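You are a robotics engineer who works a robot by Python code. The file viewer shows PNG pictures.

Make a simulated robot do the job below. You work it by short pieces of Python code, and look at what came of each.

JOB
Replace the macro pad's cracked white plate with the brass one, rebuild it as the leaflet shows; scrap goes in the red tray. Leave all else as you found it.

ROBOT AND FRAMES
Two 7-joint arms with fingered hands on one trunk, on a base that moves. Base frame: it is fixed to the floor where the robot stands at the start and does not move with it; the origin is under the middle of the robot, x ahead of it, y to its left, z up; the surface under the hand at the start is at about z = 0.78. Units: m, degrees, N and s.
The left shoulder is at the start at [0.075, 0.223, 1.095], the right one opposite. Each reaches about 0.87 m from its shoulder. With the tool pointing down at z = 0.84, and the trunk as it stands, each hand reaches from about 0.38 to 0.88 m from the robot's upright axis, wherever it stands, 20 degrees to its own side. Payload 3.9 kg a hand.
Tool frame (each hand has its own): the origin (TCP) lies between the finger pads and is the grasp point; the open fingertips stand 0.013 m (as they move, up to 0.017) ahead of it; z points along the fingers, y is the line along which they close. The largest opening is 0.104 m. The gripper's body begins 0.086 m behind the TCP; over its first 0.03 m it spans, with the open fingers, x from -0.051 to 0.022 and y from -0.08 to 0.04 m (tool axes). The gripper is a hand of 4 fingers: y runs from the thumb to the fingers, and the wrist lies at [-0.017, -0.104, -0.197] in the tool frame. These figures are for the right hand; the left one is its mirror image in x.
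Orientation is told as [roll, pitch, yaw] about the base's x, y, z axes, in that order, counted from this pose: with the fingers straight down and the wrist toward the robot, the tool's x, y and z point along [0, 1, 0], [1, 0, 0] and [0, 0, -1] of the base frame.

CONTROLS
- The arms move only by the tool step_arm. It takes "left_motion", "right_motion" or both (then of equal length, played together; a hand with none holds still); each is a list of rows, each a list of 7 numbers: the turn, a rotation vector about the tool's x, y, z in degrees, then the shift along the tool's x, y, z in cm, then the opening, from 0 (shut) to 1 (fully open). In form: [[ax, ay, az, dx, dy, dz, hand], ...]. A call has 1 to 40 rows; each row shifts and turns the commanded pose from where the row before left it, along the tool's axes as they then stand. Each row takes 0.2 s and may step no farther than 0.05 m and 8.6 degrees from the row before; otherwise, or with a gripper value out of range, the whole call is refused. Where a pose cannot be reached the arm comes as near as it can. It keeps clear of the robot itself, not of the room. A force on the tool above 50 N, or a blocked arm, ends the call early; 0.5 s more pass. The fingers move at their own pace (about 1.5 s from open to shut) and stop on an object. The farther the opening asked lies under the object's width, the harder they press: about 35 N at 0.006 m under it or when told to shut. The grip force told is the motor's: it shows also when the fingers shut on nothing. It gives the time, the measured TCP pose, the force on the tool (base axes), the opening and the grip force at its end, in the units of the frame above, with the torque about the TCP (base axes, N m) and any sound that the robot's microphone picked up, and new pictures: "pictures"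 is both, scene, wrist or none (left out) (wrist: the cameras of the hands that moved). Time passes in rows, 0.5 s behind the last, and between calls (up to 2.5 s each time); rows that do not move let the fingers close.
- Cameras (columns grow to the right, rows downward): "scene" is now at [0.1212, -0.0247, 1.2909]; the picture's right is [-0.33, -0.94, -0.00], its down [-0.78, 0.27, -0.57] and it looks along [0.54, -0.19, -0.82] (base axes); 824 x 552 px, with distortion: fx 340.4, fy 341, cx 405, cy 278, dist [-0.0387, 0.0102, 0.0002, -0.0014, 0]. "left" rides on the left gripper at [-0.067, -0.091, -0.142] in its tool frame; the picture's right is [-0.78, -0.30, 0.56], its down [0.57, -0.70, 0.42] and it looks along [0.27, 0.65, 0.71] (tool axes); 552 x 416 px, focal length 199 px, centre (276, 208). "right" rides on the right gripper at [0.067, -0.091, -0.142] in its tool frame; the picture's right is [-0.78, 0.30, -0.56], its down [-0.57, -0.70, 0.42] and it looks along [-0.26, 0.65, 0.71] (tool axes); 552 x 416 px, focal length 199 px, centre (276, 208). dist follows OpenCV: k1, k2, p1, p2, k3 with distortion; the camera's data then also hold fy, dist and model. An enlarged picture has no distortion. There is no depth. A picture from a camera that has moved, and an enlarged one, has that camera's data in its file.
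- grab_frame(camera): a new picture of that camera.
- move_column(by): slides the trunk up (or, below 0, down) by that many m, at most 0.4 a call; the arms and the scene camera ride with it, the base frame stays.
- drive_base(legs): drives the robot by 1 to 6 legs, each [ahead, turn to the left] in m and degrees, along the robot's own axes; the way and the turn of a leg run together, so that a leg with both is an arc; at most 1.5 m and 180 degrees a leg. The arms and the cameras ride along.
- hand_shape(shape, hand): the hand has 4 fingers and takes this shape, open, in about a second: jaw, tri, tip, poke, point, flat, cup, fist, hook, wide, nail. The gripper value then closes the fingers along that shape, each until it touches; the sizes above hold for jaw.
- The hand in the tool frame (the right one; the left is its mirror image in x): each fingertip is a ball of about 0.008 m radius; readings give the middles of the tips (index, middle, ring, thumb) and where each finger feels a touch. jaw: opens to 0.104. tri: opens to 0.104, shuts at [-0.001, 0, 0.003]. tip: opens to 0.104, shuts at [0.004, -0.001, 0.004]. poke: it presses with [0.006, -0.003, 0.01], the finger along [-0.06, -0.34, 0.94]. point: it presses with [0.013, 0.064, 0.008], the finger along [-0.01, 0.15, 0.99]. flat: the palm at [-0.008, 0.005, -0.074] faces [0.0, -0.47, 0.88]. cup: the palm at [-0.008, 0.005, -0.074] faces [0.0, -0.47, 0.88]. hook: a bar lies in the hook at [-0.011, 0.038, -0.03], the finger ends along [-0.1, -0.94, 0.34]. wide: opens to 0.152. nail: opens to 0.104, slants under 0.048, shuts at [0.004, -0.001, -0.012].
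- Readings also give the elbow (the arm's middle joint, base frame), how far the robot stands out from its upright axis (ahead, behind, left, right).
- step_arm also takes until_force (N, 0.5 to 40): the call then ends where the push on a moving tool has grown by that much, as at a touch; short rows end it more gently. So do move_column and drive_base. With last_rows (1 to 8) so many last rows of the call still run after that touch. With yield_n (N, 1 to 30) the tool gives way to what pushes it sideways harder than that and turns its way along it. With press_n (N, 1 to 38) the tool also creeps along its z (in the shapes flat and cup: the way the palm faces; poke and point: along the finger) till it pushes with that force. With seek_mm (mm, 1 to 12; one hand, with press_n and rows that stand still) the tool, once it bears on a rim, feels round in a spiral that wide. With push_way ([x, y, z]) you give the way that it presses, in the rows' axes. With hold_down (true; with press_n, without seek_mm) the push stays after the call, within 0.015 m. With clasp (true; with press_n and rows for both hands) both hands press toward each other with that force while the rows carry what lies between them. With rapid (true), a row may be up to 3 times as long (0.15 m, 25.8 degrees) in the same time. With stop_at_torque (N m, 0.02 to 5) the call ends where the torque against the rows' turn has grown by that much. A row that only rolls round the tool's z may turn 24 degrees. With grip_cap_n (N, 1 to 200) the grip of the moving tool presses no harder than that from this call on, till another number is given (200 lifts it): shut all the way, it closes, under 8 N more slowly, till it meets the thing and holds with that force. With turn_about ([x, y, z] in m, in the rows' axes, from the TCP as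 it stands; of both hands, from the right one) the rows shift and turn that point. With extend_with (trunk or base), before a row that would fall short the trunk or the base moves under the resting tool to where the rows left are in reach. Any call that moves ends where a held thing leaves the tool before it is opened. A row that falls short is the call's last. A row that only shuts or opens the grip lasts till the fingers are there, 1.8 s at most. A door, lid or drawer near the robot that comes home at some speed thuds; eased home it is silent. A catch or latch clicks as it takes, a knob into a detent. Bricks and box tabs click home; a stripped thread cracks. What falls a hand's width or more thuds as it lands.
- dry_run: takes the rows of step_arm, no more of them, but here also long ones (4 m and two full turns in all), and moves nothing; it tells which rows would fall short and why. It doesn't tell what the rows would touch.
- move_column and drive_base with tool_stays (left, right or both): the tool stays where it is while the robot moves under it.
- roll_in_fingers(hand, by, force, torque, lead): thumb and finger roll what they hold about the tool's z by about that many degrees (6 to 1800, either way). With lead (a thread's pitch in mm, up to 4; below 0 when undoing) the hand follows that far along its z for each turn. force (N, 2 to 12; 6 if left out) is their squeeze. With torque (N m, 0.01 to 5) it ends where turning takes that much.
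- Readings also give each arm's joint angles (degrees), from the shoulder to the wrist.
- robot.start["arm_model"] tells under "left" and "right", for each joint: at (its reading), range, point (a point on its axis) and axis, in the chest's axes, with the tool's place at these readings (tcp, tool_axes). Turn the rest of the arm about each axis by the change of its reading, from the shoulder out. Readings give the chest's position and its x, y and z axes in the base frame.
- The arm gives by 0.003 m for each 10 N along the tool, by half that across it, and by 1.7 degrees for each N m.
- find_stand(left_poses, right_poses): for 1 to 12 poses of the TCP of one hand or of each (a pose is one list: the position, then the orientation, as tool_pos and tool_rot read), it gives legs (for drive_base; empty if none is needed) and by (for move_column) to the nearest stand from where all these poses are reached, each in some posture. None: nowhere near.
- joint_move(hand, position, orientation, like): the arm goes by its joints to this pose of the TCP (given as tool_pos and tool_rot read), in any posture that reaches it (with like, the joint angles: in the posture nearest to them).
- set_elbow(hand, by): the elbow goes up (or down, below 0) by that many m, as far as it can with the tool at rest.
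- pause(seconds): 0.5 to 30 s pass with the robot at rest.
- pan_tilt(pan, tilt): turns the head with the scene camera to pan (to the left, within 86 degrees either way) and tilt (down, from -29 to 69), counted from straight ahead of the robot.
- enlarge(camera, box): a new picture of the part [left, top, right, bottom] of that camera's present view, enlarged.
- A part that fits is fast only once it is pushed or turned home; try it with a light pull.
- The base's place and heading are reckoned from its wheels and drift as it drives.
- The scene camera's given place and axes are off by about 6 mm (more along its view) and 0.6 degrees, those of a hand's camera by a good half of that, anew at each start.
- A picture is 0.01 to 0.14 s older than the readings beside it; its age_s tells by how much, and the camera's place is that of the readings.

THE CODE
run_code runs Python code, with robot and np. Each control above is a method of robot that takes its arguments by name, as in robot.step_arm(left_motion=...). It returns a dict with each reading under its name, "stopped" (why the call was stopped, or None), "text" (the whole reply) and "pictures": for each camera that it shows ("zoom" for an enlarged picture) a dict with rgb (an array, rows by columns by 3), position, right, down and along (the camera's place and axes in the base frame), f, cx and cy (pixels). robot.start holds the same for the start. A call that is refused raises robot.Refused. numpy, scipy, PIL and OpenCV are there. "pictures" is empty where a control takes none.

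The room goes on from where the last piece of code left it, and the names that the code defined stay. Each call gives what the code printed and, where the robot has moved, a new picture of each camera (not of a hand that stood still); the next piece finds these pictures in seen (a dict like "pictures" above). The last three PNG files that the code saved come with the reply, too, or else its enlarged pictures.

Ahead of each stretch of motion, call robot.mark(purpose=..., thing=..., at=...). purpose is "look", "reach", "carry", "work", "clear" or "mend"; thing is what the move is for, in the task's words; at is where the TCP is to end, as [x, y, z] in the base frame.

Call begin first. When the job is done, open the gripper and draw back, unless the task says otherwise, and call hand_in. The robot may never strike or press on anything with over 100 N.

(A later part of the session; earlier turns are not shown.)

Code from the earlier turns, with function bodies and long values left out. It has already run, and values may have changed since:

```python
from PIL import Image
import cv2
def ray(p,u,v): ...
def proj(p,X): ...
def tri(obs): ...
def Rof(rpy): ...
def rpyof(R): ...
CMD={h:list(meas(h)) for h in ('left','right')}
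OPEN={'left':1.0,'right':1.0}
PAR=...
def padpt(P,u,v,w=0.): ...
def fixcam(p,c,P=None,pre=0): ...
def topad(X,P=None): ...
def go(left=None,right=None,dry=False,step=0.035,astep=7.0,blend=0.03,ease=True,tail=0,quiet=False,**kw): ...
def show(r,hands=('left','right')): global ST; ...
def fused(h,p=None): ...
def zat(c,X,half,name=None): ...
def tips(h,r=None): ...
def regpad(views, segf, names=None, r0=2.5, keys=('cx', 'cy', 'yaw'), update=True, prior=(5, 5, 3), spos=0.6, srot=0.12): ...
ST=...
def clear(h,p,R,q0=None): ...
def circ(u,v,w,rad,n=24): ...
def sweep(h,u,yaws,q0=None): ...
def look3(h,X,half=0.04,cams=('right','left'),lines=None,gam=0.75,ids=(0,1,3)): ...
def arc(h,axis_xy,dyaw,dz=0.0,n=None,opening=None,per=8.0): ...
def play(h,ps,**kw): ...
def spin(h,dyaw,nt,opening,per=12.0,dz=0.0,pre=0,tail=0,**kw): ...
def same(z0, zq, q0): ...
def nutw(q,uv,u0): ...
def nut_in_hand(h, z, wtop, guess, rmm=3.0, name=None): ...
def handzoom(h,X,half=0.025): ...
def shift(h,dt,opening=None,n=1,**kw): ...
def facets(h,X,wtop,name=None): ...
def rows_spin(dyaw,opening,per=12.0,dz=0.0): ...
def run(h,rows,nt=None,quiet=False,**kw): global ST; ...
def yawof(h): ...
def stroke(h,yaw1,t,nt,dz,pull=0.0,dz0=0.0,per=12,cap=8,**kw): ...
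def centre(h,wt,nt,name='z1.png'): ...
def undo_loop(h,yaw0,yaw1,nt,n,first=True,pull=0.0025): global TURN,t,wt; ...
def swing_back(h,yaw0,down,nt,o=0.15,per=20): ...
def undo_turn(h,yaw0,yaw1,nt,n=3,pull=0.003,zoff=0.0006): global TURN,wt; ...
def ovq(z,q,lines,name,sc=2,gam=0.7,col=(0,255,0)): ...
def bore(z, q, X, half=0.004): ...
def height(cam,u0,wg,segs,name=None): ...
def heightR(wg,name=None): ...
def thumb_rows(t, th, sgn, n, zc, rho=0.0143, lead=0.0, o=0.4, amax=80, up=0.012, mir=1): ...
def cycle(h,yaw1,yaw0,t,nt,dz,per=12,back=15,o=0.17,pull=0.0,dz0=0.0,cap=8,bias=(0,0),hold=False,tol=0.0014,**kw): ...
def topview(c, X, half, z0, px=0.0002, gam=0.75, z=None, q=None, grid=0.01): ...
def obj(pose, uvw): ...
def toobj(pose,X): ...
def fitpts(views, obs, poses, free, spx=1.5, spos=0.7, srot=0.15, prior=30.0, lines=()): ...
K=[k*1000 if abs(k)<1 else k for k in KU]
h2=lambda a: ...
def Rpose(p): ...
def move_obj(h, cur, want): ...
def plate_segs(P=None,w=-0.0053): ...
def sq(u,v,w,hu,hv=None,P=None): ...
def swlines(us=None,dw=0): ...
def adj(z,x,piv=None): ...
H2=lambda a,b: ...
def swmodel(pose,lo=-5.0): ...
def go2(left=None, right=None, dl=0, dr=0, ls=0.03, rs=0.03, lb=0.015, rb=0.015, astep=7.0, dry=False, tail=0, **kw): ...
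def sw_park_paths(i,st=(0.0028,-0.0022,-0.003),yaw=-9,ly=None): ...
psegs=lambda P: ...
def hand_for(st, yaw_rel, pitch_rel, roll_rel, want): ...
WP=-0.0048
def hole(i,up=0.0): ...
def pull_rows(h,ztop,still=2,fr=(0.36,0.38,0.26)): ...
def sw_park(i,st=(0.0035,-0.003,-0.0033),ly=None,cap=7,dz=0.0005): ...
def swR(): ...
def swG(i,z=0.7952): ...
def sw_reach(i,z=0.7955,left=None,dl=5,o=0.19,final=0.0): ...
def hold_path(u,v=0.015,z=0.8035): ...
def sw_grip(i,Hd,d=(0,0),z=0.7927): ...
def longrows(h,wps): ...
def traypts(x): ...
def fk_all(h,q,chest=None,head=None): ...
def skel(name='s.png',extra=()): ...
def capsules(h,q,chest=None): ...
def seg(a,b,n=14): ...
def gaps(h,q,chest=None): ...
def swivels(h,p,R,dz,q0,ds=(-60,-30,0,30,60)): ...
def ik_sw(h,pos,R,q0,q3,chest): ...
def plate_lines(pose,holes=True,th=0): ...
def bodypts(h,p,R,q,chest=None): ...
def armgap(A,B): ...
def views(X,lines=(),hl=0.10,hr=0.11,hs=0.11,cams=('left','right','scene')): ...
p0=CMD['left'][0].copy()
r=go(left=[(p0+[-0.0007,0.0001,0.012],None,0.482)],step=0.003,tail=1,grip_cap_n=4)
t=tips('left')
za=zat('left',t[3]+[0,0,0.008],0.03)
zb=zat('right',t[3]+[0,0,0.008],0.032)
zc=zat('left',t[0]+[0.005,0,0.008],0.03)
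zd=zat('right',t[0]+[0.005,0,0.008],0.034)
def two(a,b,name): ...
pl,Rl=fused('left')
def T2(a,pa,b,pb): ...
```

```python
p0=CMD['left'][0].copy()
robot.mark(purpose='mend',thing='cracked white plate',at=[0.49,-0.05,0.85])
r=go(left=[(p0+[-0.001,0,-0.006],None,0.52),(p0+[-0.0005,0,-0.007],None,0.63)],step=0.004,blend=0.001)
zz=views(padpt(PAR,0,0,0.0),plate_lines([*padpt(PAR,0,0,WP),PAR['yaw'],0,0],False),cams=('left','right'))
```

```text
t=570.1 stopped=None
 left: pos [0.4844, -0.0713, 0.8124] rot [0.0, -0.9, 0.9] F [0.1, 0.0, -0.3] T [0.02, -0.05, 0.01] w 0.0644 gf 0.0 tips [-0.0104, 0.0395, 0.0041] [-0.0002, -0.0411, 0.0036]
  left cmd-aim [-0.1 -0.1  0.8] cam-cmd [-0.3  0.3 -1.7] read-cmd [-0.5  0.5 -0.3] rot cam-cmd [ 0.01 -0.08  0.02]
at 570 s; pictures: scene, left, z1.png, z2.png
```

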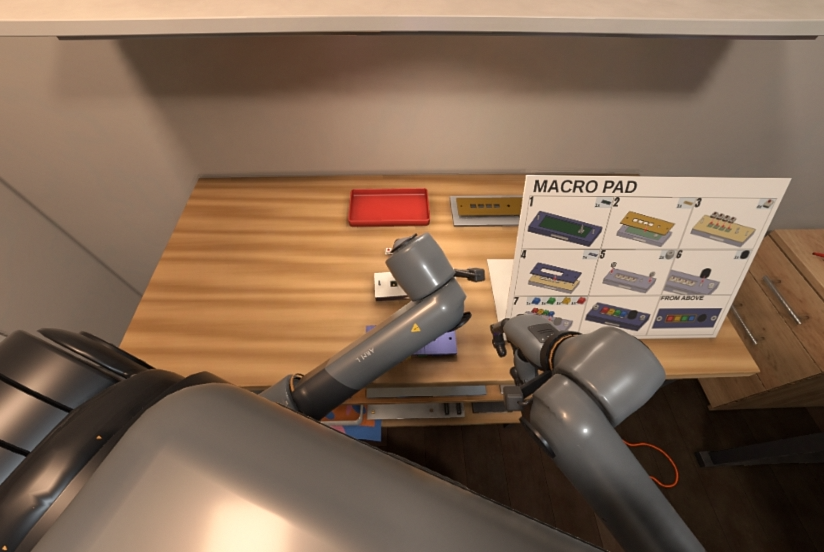

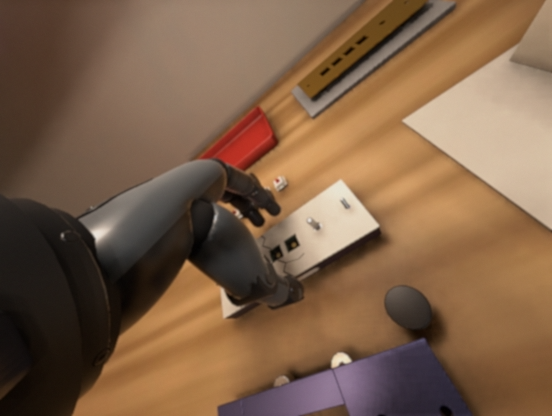

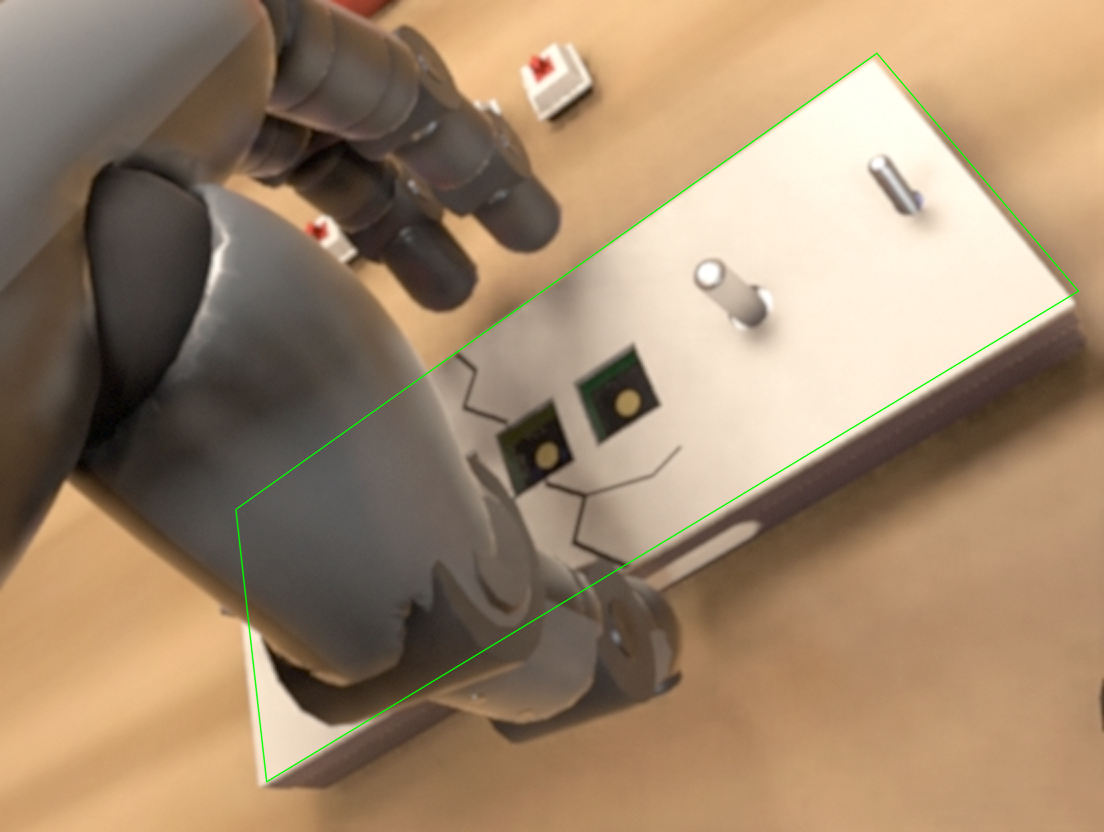

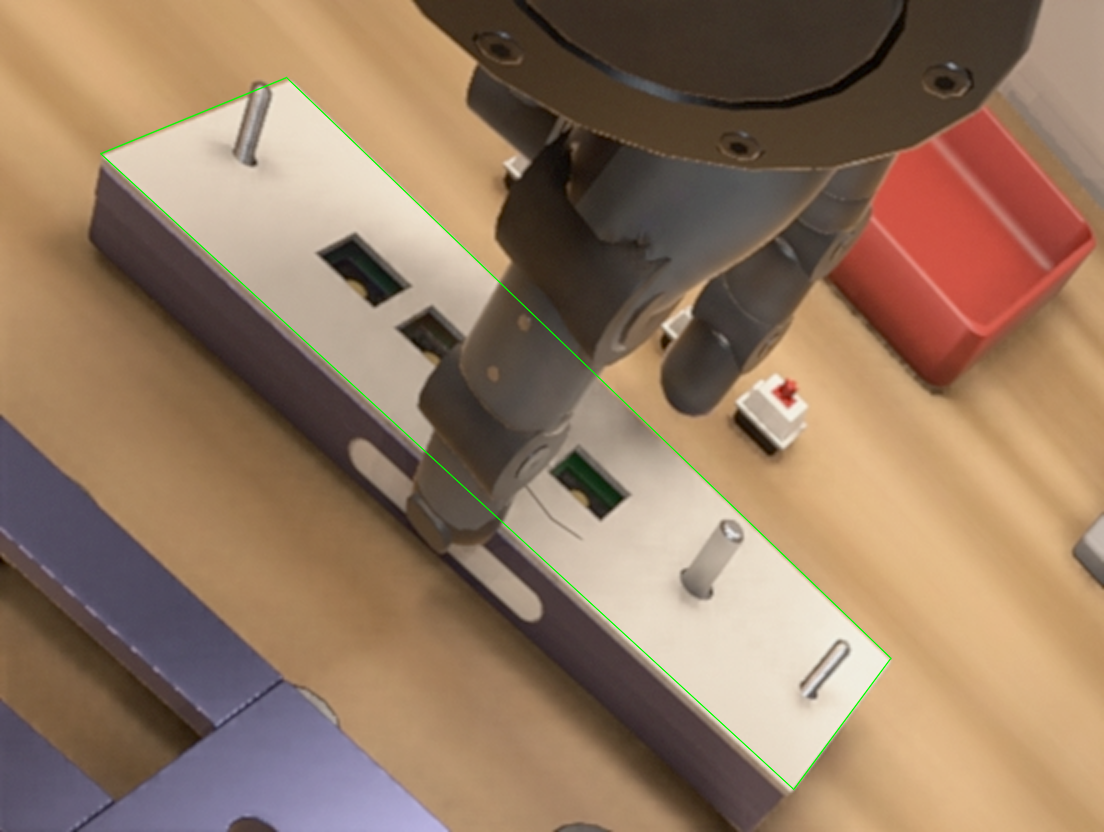

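```python
pr,Rr=fused('right')
za=zat('right',pr+Rr@np.array([0.01,0.0,-0.03]),0.075);zb=zat('scene',pr+Rr@np.array([0.01,0.0,-0.02]),0.07)
ovq(za,fixcam(za,'right'),[],'z1.png',gam=0.55);ovq(zb,fixcam(zb,'scene'),[],'z2.png',sc=1,gam=0.55)
print(ST['right_fingertips'])
```

```text
[[0.0082, 0.0168, -0.0124], [-0.0105, -0.0038, -0.046], [-0.03, -0.0064, -0.0536], [-0.0003, -0.019, -0.0126]]
at 570 s; pictures: z1.png, z2.png
```

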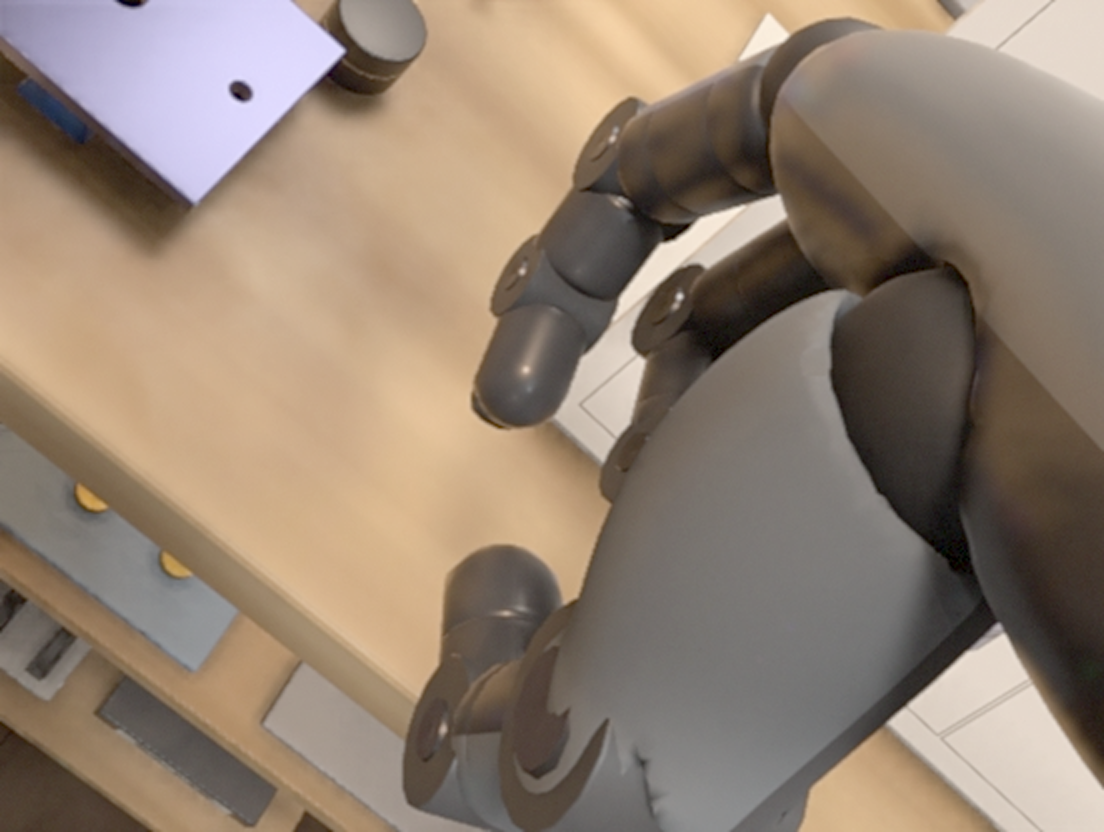

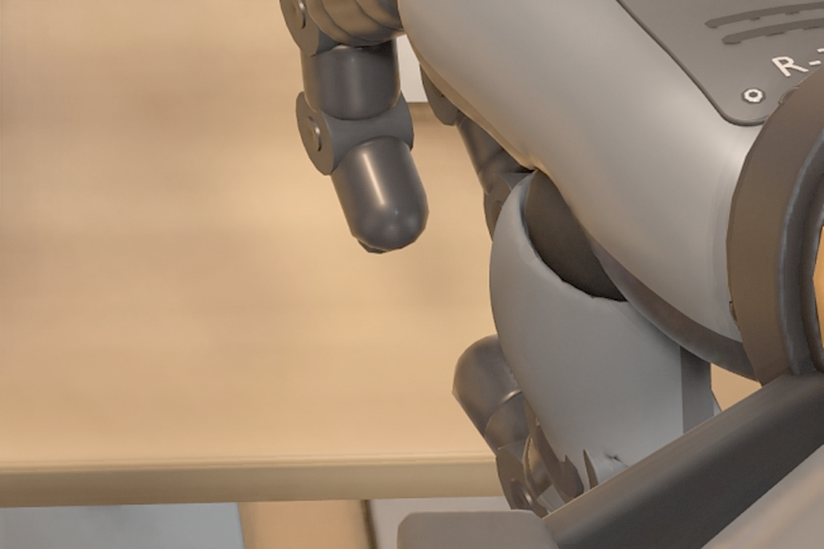

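```python
qa=fixcam(za,'right')
def onx(px,x):
    d=ray(qa,px[0]/2,px[1]/2);d=np.asarray(d[1] if isinstance(d,tuple) else d).ravel();o=Rr.T@(qa['position']-pr);d=Rr.T@d
    return ((o+d*(x/1000-o[0])/d[0])*1000).round(1)
for x in (16.5,17.5,18.5): print('DIP',onx((516,274),x))
for x in (19,20.5,22): print('PIP',onx((606,144),x))
for x in (9.8,10.8,11.8): print('IP',onx((432,728),x))
for x in (12,13.1): print('MCP',onx((545,742),x))
for x in (-2,-1): print('mid PIP',onx((668,310),x),'mid DIP',onx((628,460),x))
def T3(pa,pb):
    X=tri([(qa,pa[0]/2,pa[1]/2),(fixcam(zb,'scene'),*pb)]);X=X[0] if isinstance(X,tuple) else X;return (Rr.T@(np.array(X)-pr)*1000).round(1)
print(T3((516,274),(312,133)),T3((606,144),(299,12)),T3((432,728),(519,492)))
```

```text
DIP [ 16.5  32.7 -14.4]
DIP [ 17.5  30.2 -17. ]
DIP [ 18.5  27.8 -19.6]
PIP [ 19.   46.6 -35.8]
PIP [ 20.5  42.2 -39.2]
PIP [ 22.   37.9 -42.6]
IP [  9.8 -43.7 -26.6]
IP [ 10.8 -44.5 -28.7]
IP [ 11.8 -45.3 -30.7]
MCP [ 12.  -50.5 -54.5]
MCP [ 13.1 -51.3 -56.3]
mid PIP [ -2.   28.7 -32.4] mid DIP [ -2.   -0.3 -32.7]
mid PIP [ -1.  27. -34.] mid DIP [ -1.   -1.6 -34.3]
[ 17.1  30.9 -16.3] [ 19.6  44.2 -37.7] [  0.8 -36.3  -8. ]
at 570 s; pictures: none, as the robot has not moved
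```

```python
def hookR(yaw,delta=10): return Rof([0,-1.2,yaw-90+delta])
def hookG(pose,uwall,R,up=0.0):
    # thumb nail 2.5 mm off the wall at uwall (mm); up = height of the nail tips over the plate's top
    X=obj(pose,[(uwall-3.9)/1000,-0.0002,0])[0];G=X-R@np.array([0,-0.0163,-0.0035]);G[2]=pose[2]-0.0036+up;return G
PW=[*padpt(PAR,0,0,WP),PAR['yaw'],0,0]
RK=hookR(PAR['yaw']);GK=hookG(PW,K[0]+7.05,RK);print(GK,rpyof(RK))
p0=CMD['left'][0].copy()
robot.mark(purpose='reach',thing='cracked white plate',at=(GK-[0,0,0.003]).tolist())
W1=np.array([0.486,-0.062,0.845])
r=go(left=[(p0+[0,0,0.02],None,0.66),(W1,Rof([0,-1.2,-20]),0.7)],step=0.02,blend=0.01)
r=robot.hand_shape(shape='nail',hand='left');OPEN['left']=1.0;show(r,('left',))
wl=[(GK+[0,0,0.04],RK,0.22),(GK+[0,0,0.022],RK,0.20),(GK+[0,0,0.002],RK,0.20)]
PS,d=go2(left=wl,ls=0.015,lb=0.008,dry=True)
if 'every row' in d['text']:
    r=go2(left=wl,ls=0.015,lb=0.008)
    print(r['left_fingertips'],r['left_joint angles'],r['left_elbow']);print([topad(t).round(1) for t in tips('left')])
    zz=views(padpt(PAR,-0.025,0,-0.003),plate_lines(PW),hl=0.045,hr=0.05,hs=0.05)
```

```text
[ 0.4889 -0.0453  0.7955] [ -0.      -1.2    -79.1401]
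t=571.6 stopped=None
 left: pos [0.4862, -0.0621, 0.8438] rot [0.4, -1.4, -19.9] F [-0.3, 0.8, -0.3] T [0.03, 0.01, -0.03] w 0.0709 gf 0.1 tips [-0.0115, 0.0427, 0.0045] [0.0003, -0.0442, 0.0033]
  left cmd-aim [ 0.2  0.  -0.1] cam-cmd [ 0.3 -0.  -2. ] read-cmd [ 0.  -0.1 -1.1] rot cam-cmd [ 0.27 -0.32  0.09]
t=572.5 stopped=None
 left: pos [0.4864, -0.0621, 0.8439] rot [0.3, -1.5, -19.9] F [0.5, 0.1, -0.3] T [0.0, 0.0, -0.01] w 0.0915 gf 0.1 tips [-0.0116, 0.0577, 0.0031] [0.0006, -0.0597, 0.0011]
13 every row is in reach
t=575.7 stopped=None
 left: pos [0.4895, -0.0458, 0.7964] rot [0.2, -0.9, -78.9] F [-0.6, -2.6, 0.7] T [0.07, 0.01, 0.05] w 0.021 gf 0.0 tips [-0.0088, 0.0145, -0.0127] [-0.0021, -0.0178, -0.0142]
 extra {'left_touch': [None, None, None, [0.0051, -0.0476, -0.0171]]}
  left cmd-aim [-0.5  0.  -0.2] cam-cmd [ 1.2 -1.5 -0.9] read-cmd [ 1.2 -0.5 -0.9]
[[-0.0088, 0.0145, -0.0127], [0.0114, -0.0019, -0.0479], [0.0304, -0.0073, -0.0571], [-0.0021, -0.0178, -0.0142]] [-0.6, 41.5, -19.5, 123.1, 50.7, -66.1, -18.4] [0.2542, 0.3233, 0.9531]
[array([-8.8, -2.9,  5.4]), array([-29.1,  13.8,  40.4]), array([-37.9,  31.5,  49.6]), array([-41.8,  -2.1,   6.4])]
at 576 s; pictures: scene, left, z1.png, z2.png, z3.png
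```

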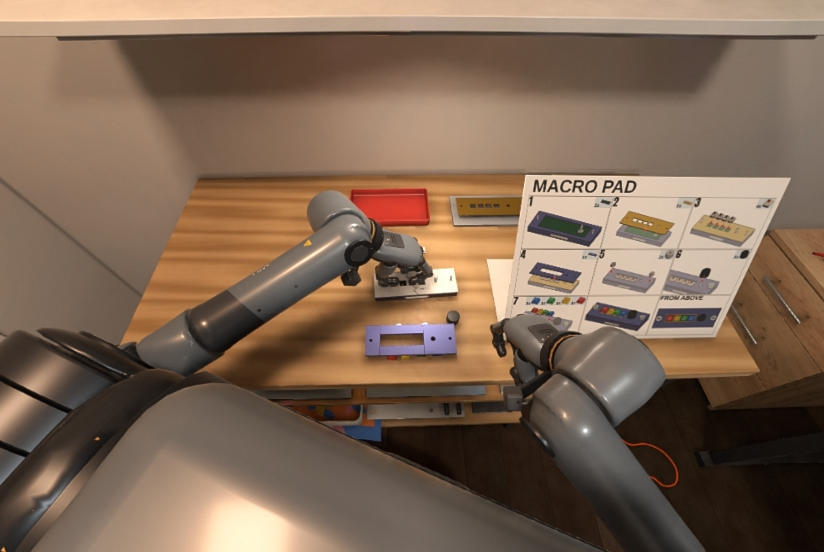

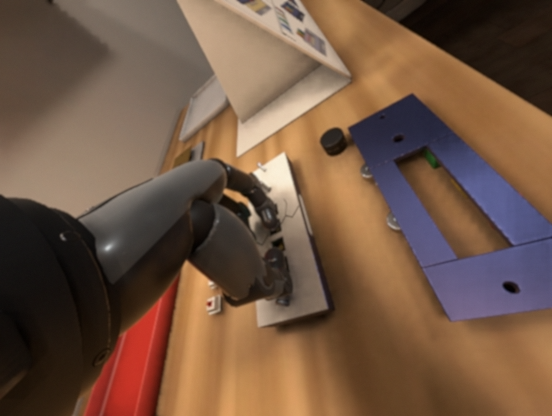

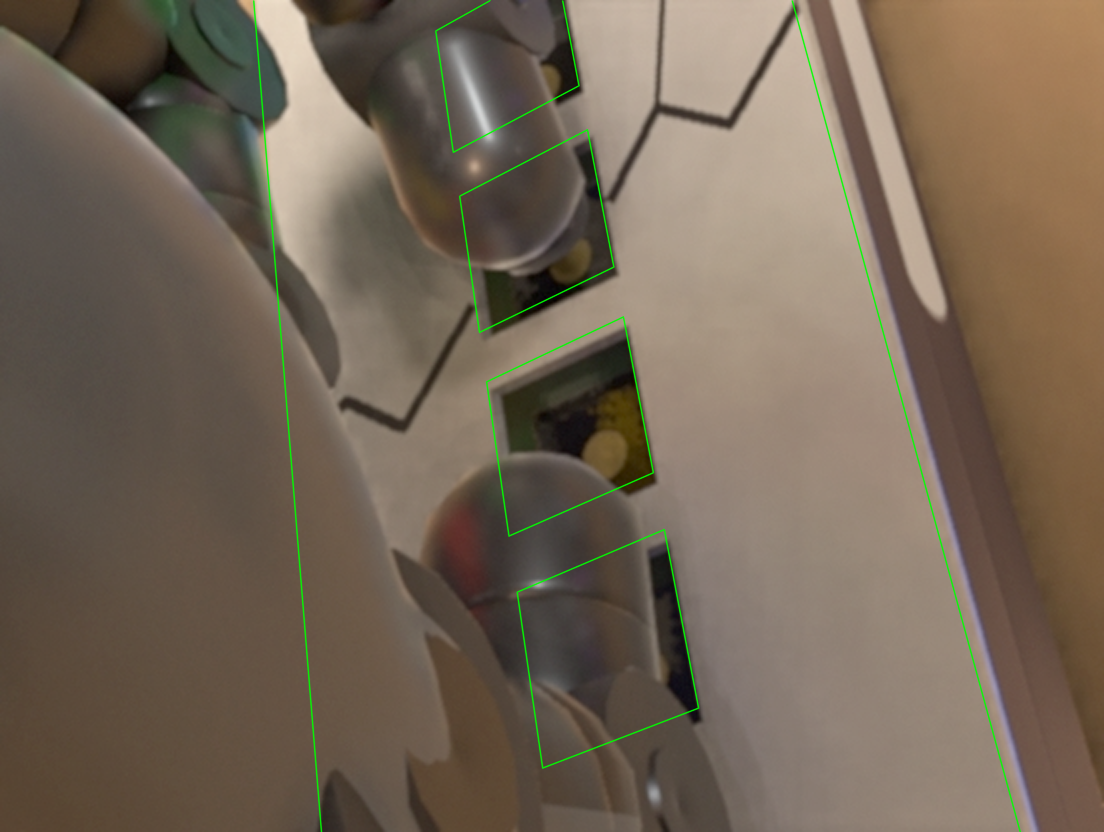

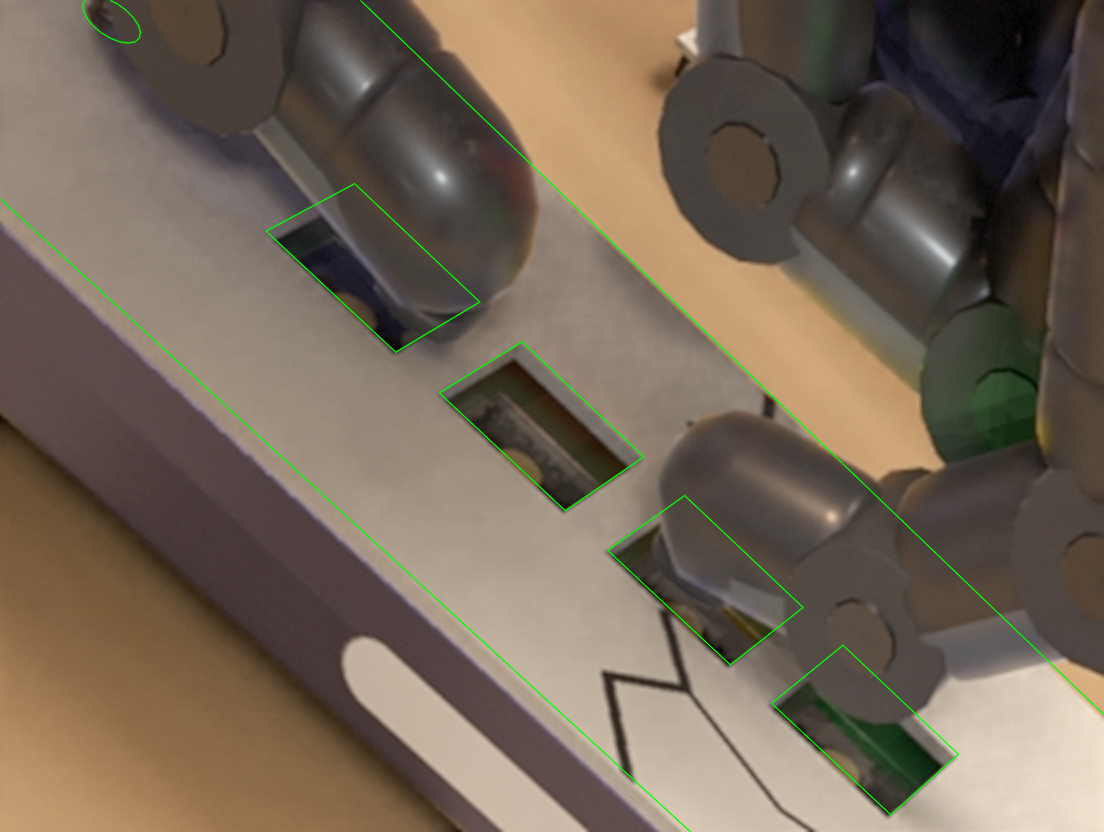

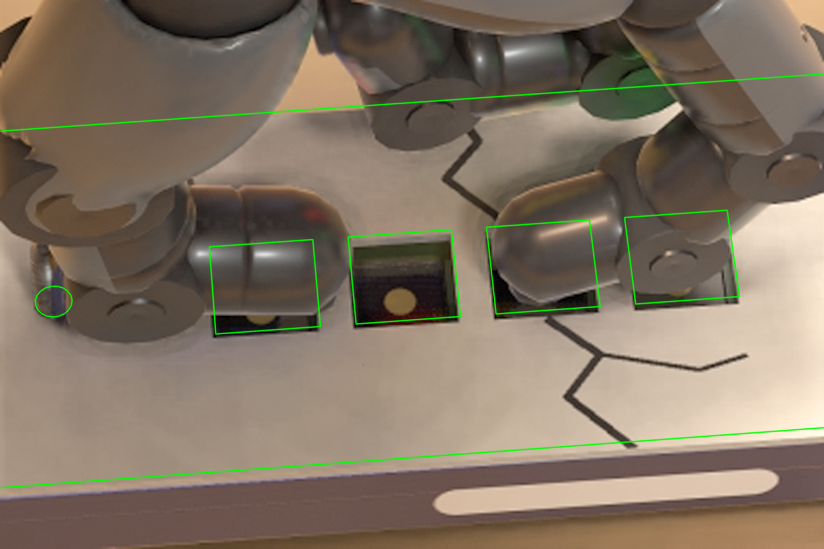

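```python
print(ST['text'])
print(PW)
X=padpt(PAR,-0.025,0,-0.005)
zs=views(X,plate_lines(PW))
```

```text
clock: 575.7
left_tool_pos: [0.4895, -0.0458, 0.7964]
left_tool_rot: [0.2, -0.9, -78.9]
left_wrist_force: [-0.6, -2.6, 0.7]
left_torque: [0.07, 0.01, 0.05]
left_gripper_width: 0.021
left_grasp_force: 0.0
left_shape: nail
left_fingertips: [[-0.0088, 0.0145, -0.0127], [0.0114, -0.0019, -0.0479], [0.0304, -0.0073, -0.0571], [-0.0021, -0.0178, -0.0142]]
left_touch: [-, -, -, [0.0051, -0.0476, -0.0171]]
left_joint angles: [-0.6, 41.5, -19.5, 123.1, 50.7, -66.1, -18.4]
left_elbow: [0.2542, 0.3233, 0.9531]
right_tool_pos: [0.2855, -0.2006, 0.8507]
right_tool_rot: [0.4, 5.0, 5.0]
right_wrist_force: [0.6, 0.3, 0.4]
right_torque: [0.02, 0.0, -0.01]
right_gripper_width: 0.0207
right_grasp_force: 0.1
right_shape: nail
right_fingertips: [[0.0082, 0.0168, -0.0124], [-0.0105, -0.0038, -0.046], [-0.03, -0.0064, -0.0536], [-0.0003, -0.019, -0.0126]]
right_joint angles: [0.4, 33.5, -49.0, 142.9, 7.1, -87.1, 30.1]
right_elbow: [-0.0893, -0.3638, 0.923]
left joints allow a turn about the tool's z of: [190.0, -120.0]
trunk travel left (down, up): [-0.629, 0.311]
robot x, y, heading: [-0.0164, 0.0025, -26.3]
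stands out: [0.529, 0.235, 0.486, 0.44]
chest position: [-0.0122, 0.0028, 1.176]
chest axes: [[0.8965, -0.4429, -0.0002], [0.4429, 0.8965, 0.0003], [0.0, -0.0004, 1.0]]
head pan, tilt: [21.9, 56.0]
[np.float64(0.48662852842586224), np.float64(-0.07058502853203699), np.float64(0.7990999999999999), np.float64(0.8599426640274475), 0, 0]
at 576 s; pictures: z1.png, z2.png, z3.png
```

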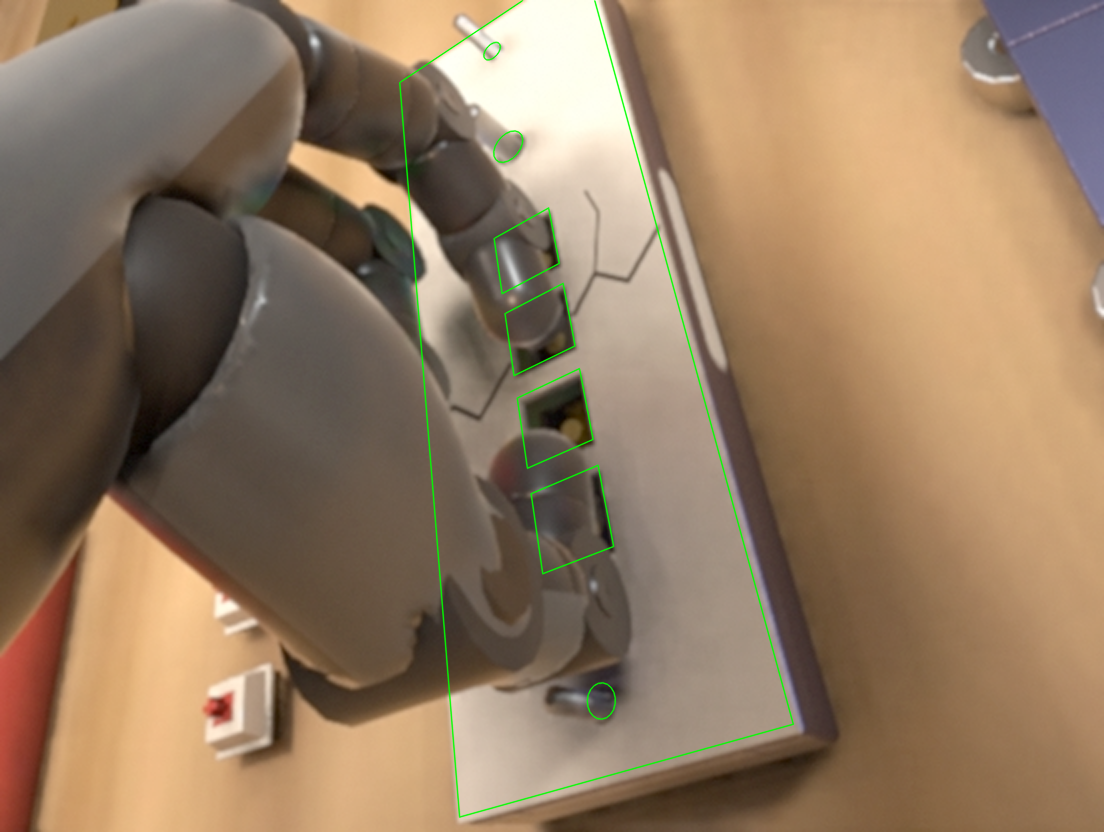

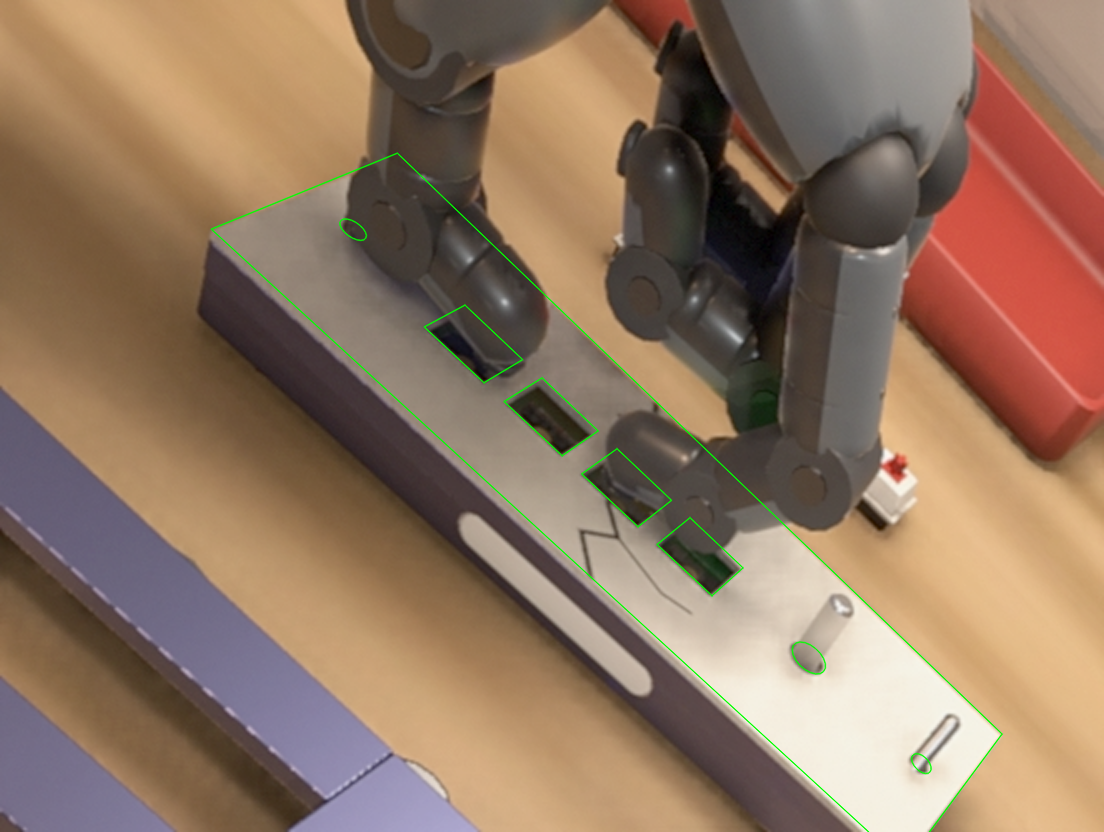

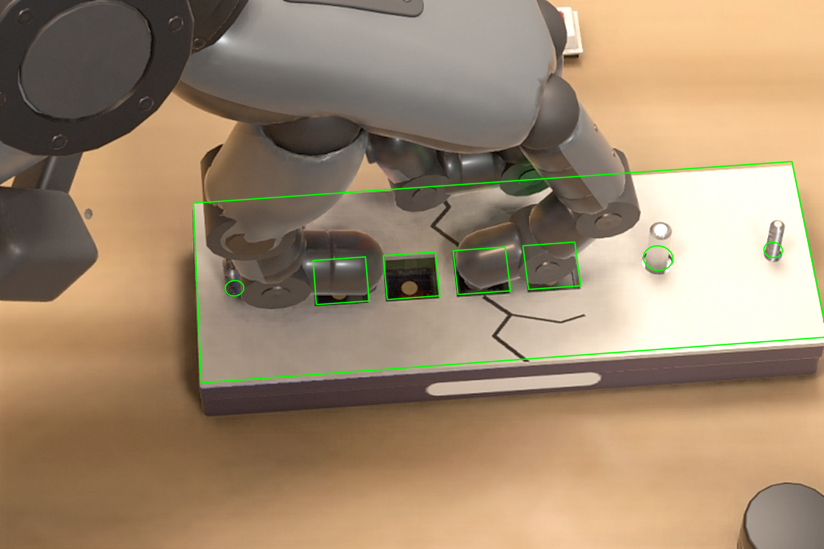

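```python
P_,qs_=regpad([(z,None) for z in zs],psegs)
PW=[PAR['cx'],PAR['cy'],PAR['zt']+WP,PAR['yaw'],0,0]
RK=hookR(PAR['yaw'],16)
def hookG2(pose,R,up,uc=-21.9,vc=0.3,yt=-0.0163):
    X=obj(pose,[uc/1000,vc/1000,0])[0];G=X-R@np.array([0,yt,-0.0035]);G[2]=pose[2]-0.0036+up;return G
GK=hookG2(PW,RK,0.002)
print(GK,rpyof(RK),CMD['left'][0])
robot.mark(purpose='mend',thing='cracked white plate',at=GK.round(4).tolist())
p0,R0=CMD['left']
mid=(p0+GK)/2+np.array([0,0.003,0.003])
r=go(left=[(mid,hookR(PAR['yaw'],12),0.20),(GK,RK,0.232)],step=0.006,astep=3,blend=0.004,tail=2)
print(r['left_fingertips'],r.get('left_touch'))
print([topad(t).round(1) for t in tips('left')])
zs=views(padpt(PAR,-0.006,0,-0.004),plate_lines(PW),hl=0.06,hr=0.06,hs=0.06)
```

```text
left [-0.29 -0.67 -0.66 -0.11  0.08  0.05] 0(26):-0.89 1(126):0.22 2(45):0.00 3(17):-0.04
  right [ 0.17  0.43  0.31  0.11  0.15 -0.03] 0(82):-0.98 1(125):0.48 2(37):0.05 3(31):-0.02
  scene [ 0.15  0.24 -0.4   0.05  0.1  -0.02] 0(53):-0.47 1(133):0.45 2(48):0.01 3(33):0.02
 fit {'cx': np.float64(484.94), 'cy': np.float64(-70.07), 'yaw': np.float64(0.8)} change [-1.69  0.51 -0.06]
[ 0.4897 -0.0638  0.7975] [  0.      -1.2    -73.1955] [ 0.4883 -0.0453  0.7973]
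t=577.2 stopped=None
 left: pos [0.4896, -0.0633, 0.7973] rot [-0.1, -1.3, -73.4] F [-0.1, 1.8, 0.0] T [-0.02, 0.01, 0.03] w 0.023 gf 0.0 tips [-0.0083, 0.0174, -0.0119] [-0.0003, -0.0205, -0.0122]
 extra {'left_mean force': [0.34, 0.28, -0.17], 'left_touch': [[-0.016, 0.0421, -0.016], None, None, None], 'right_mean force': [0.05, 0.22, -0.12]}
  left cmd-aim [ 0.  -0.1  0.2] cam-cmd [-0.5  1.4  0.2] read-cmd [-0.1  0.6 -0.4] rot cam-cmd [-0.11  0.07 -0.25]
[[-0.0083, 0.0174, -0.0119], [0.0113, -0.0028, -0.0452], [0.0302, -0.0071, -0.0543], [-0.0003, -0.0205, -0.0122]] [[-0.016, 0.0421, -0.016], None, None, None]
[array([12.2,  1.4,  6. ]), array([-13.3,  14.6,  38.8]), array([-22.8,  31.6,  47.8]), array([-26.5,  -1.2,   5.4])]
at 577 s; pictures: scene, left, z1.png, z2.png, z3.png
```

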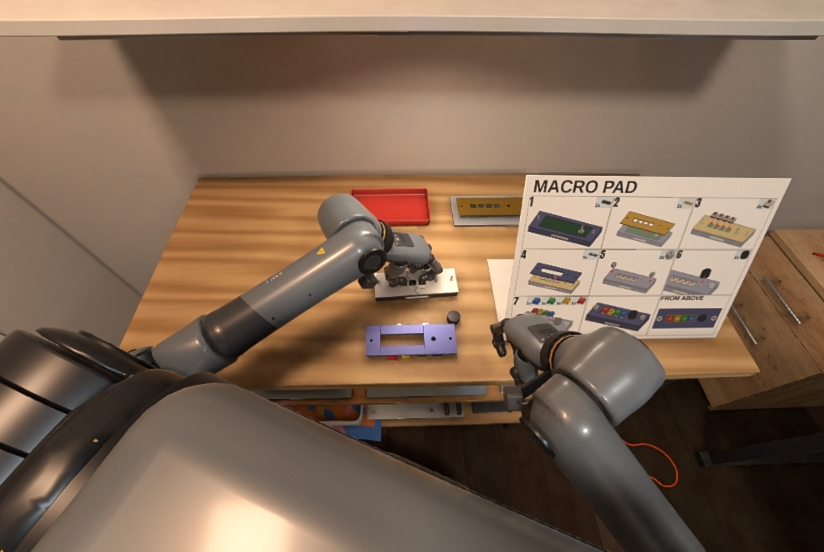

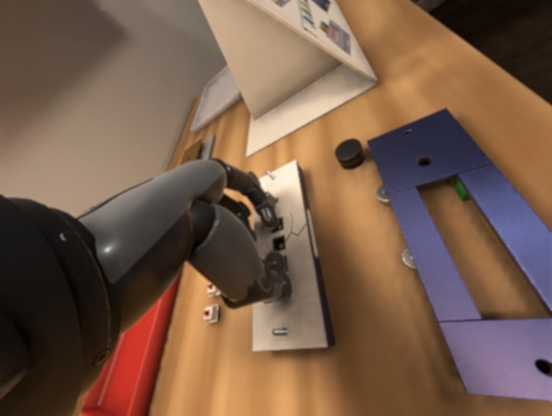

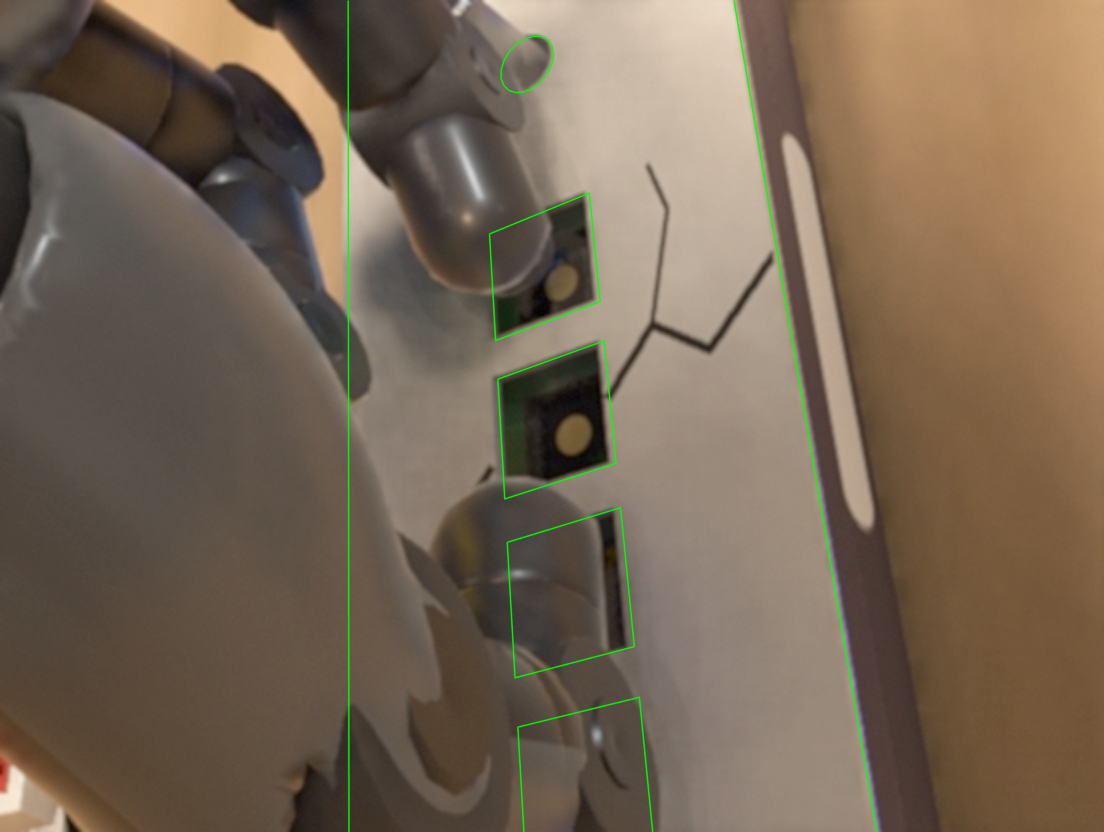

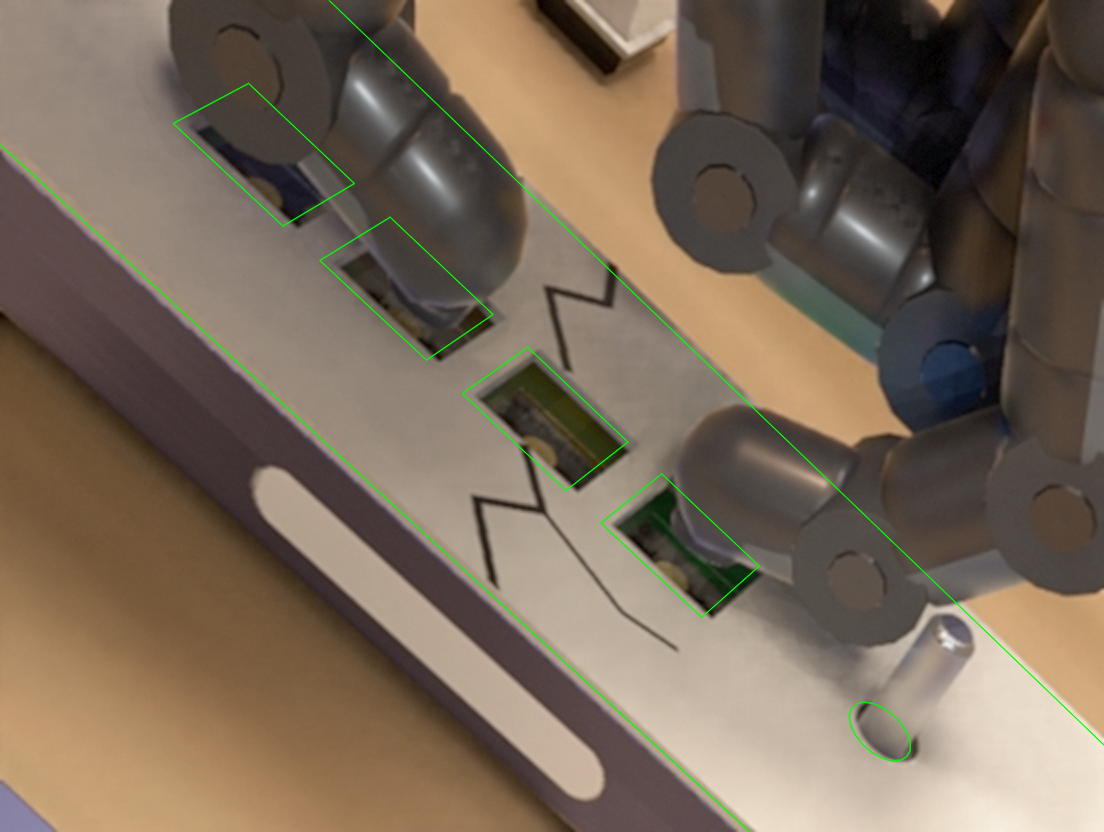

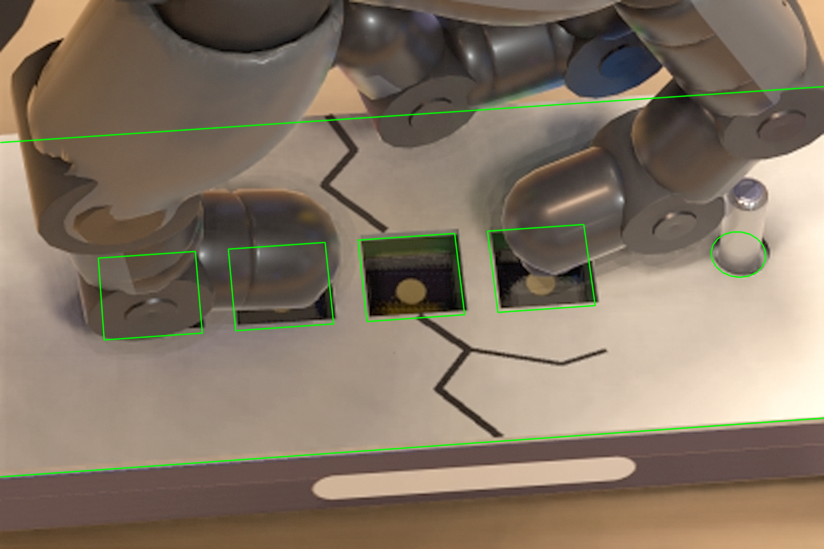

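```python
P_,qs_=regpad([(z,None) for z in zs],lambda P:psegs(P),update=False)
RK=hookR(PAR['yaw'],18.5)
GK1=hookG2(PW,RK,0.0012,uc=-23.0,vc=0.3)
GK=hookG2(PW,RK,-0.0028,uc=-23.0,vc=0.3)
print(GK1,GK,CMD['left'][0])
robot.mark(purpose='reach',thing='cracked white plate',at=GK.round(4).tolist())
r=go(left=[(GK1,RK,0.232),(GK,RK,0.232)],step=0.0015,astep=1.5,blend=0.0005,tail=2,until_force=3)
print(r['left_fingertips'],r.get('left_touch'))
print([topad(t).round(1) for t in tips('left')])
zs=views(padpt(PAR,-0.006,0,-0.004),plate_lines(PW),hl=0.06,hr=0.06,hs=0.06)
```

```text
left [ 0.37  0.01 -1.11  0.03  0.08 -0.01] 0(18):-0.34 1(28):0.26
  right [ 0.19  0.01 -0.42  0.02  0.14 -0.02] 0(46):-0.54 1(78):0.52
  scene [-0.56 -0.02 -0.58 -0.02  0.06  0.03] 0(30):-0.33 1(74):0.31
 fit {'cx': np.float64(484.37), 'cy': np.float64(-70.09), 'yaw': np.float64(1.64)} change [-0.57 -0.02  0.84]
[ 0.4903 -0.0625  0.7967] [ 0.4903 -0.0625  0.7927] [ 0.4897 -0.0639  0.7977]
t=579.1 stopped=stopped in row 7 (left hand): the force on the tool changed by as much as was asked; the commanded pose now lies on the row's line, as far along as the tool got
 left: pos [0.4914, -0.0631, 0.7957] rot [-0.1, -1.3, -70.7] F [-0.2, 0.6, 0.7] T [0.0, -0.02, 0.01] w 0.0239 gf 0.0 tips [-0.0091, 0.0187, -0.0116] [-0.0007, -0.0211, -0.0132]
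 extra {'stopped in row 7 (left hand)': "the force on the tool changed by as much as was asked; the commanded pose now lies on the row's line, as far along as the tool got"}
  left cmd-aim [ 0.8 -0.8  1.6] cam-cmd [ 0.3  0.2 -0.2] read-cmd [0.3 0.2 1.4] rot cam-cmd [ 0.07 -0.05 -0.  ]
[[-0.0091, 0.0187, -0.0116], [0.0113, -0.0028, -0.0452], [0.0302, -0.0071, -0.0543], [-0.0007, -0.0211, -0.0132]] None
[array([13.5,  3.7,  3. ]), array([-14.1,  16. ,  36.1]), array([-24.4,  32.5,  45. ]), array([-26.9,  -1. ,   3.7])]
at 579 s; pictures: scene, left, z1.png, z2.png, z3.png
```

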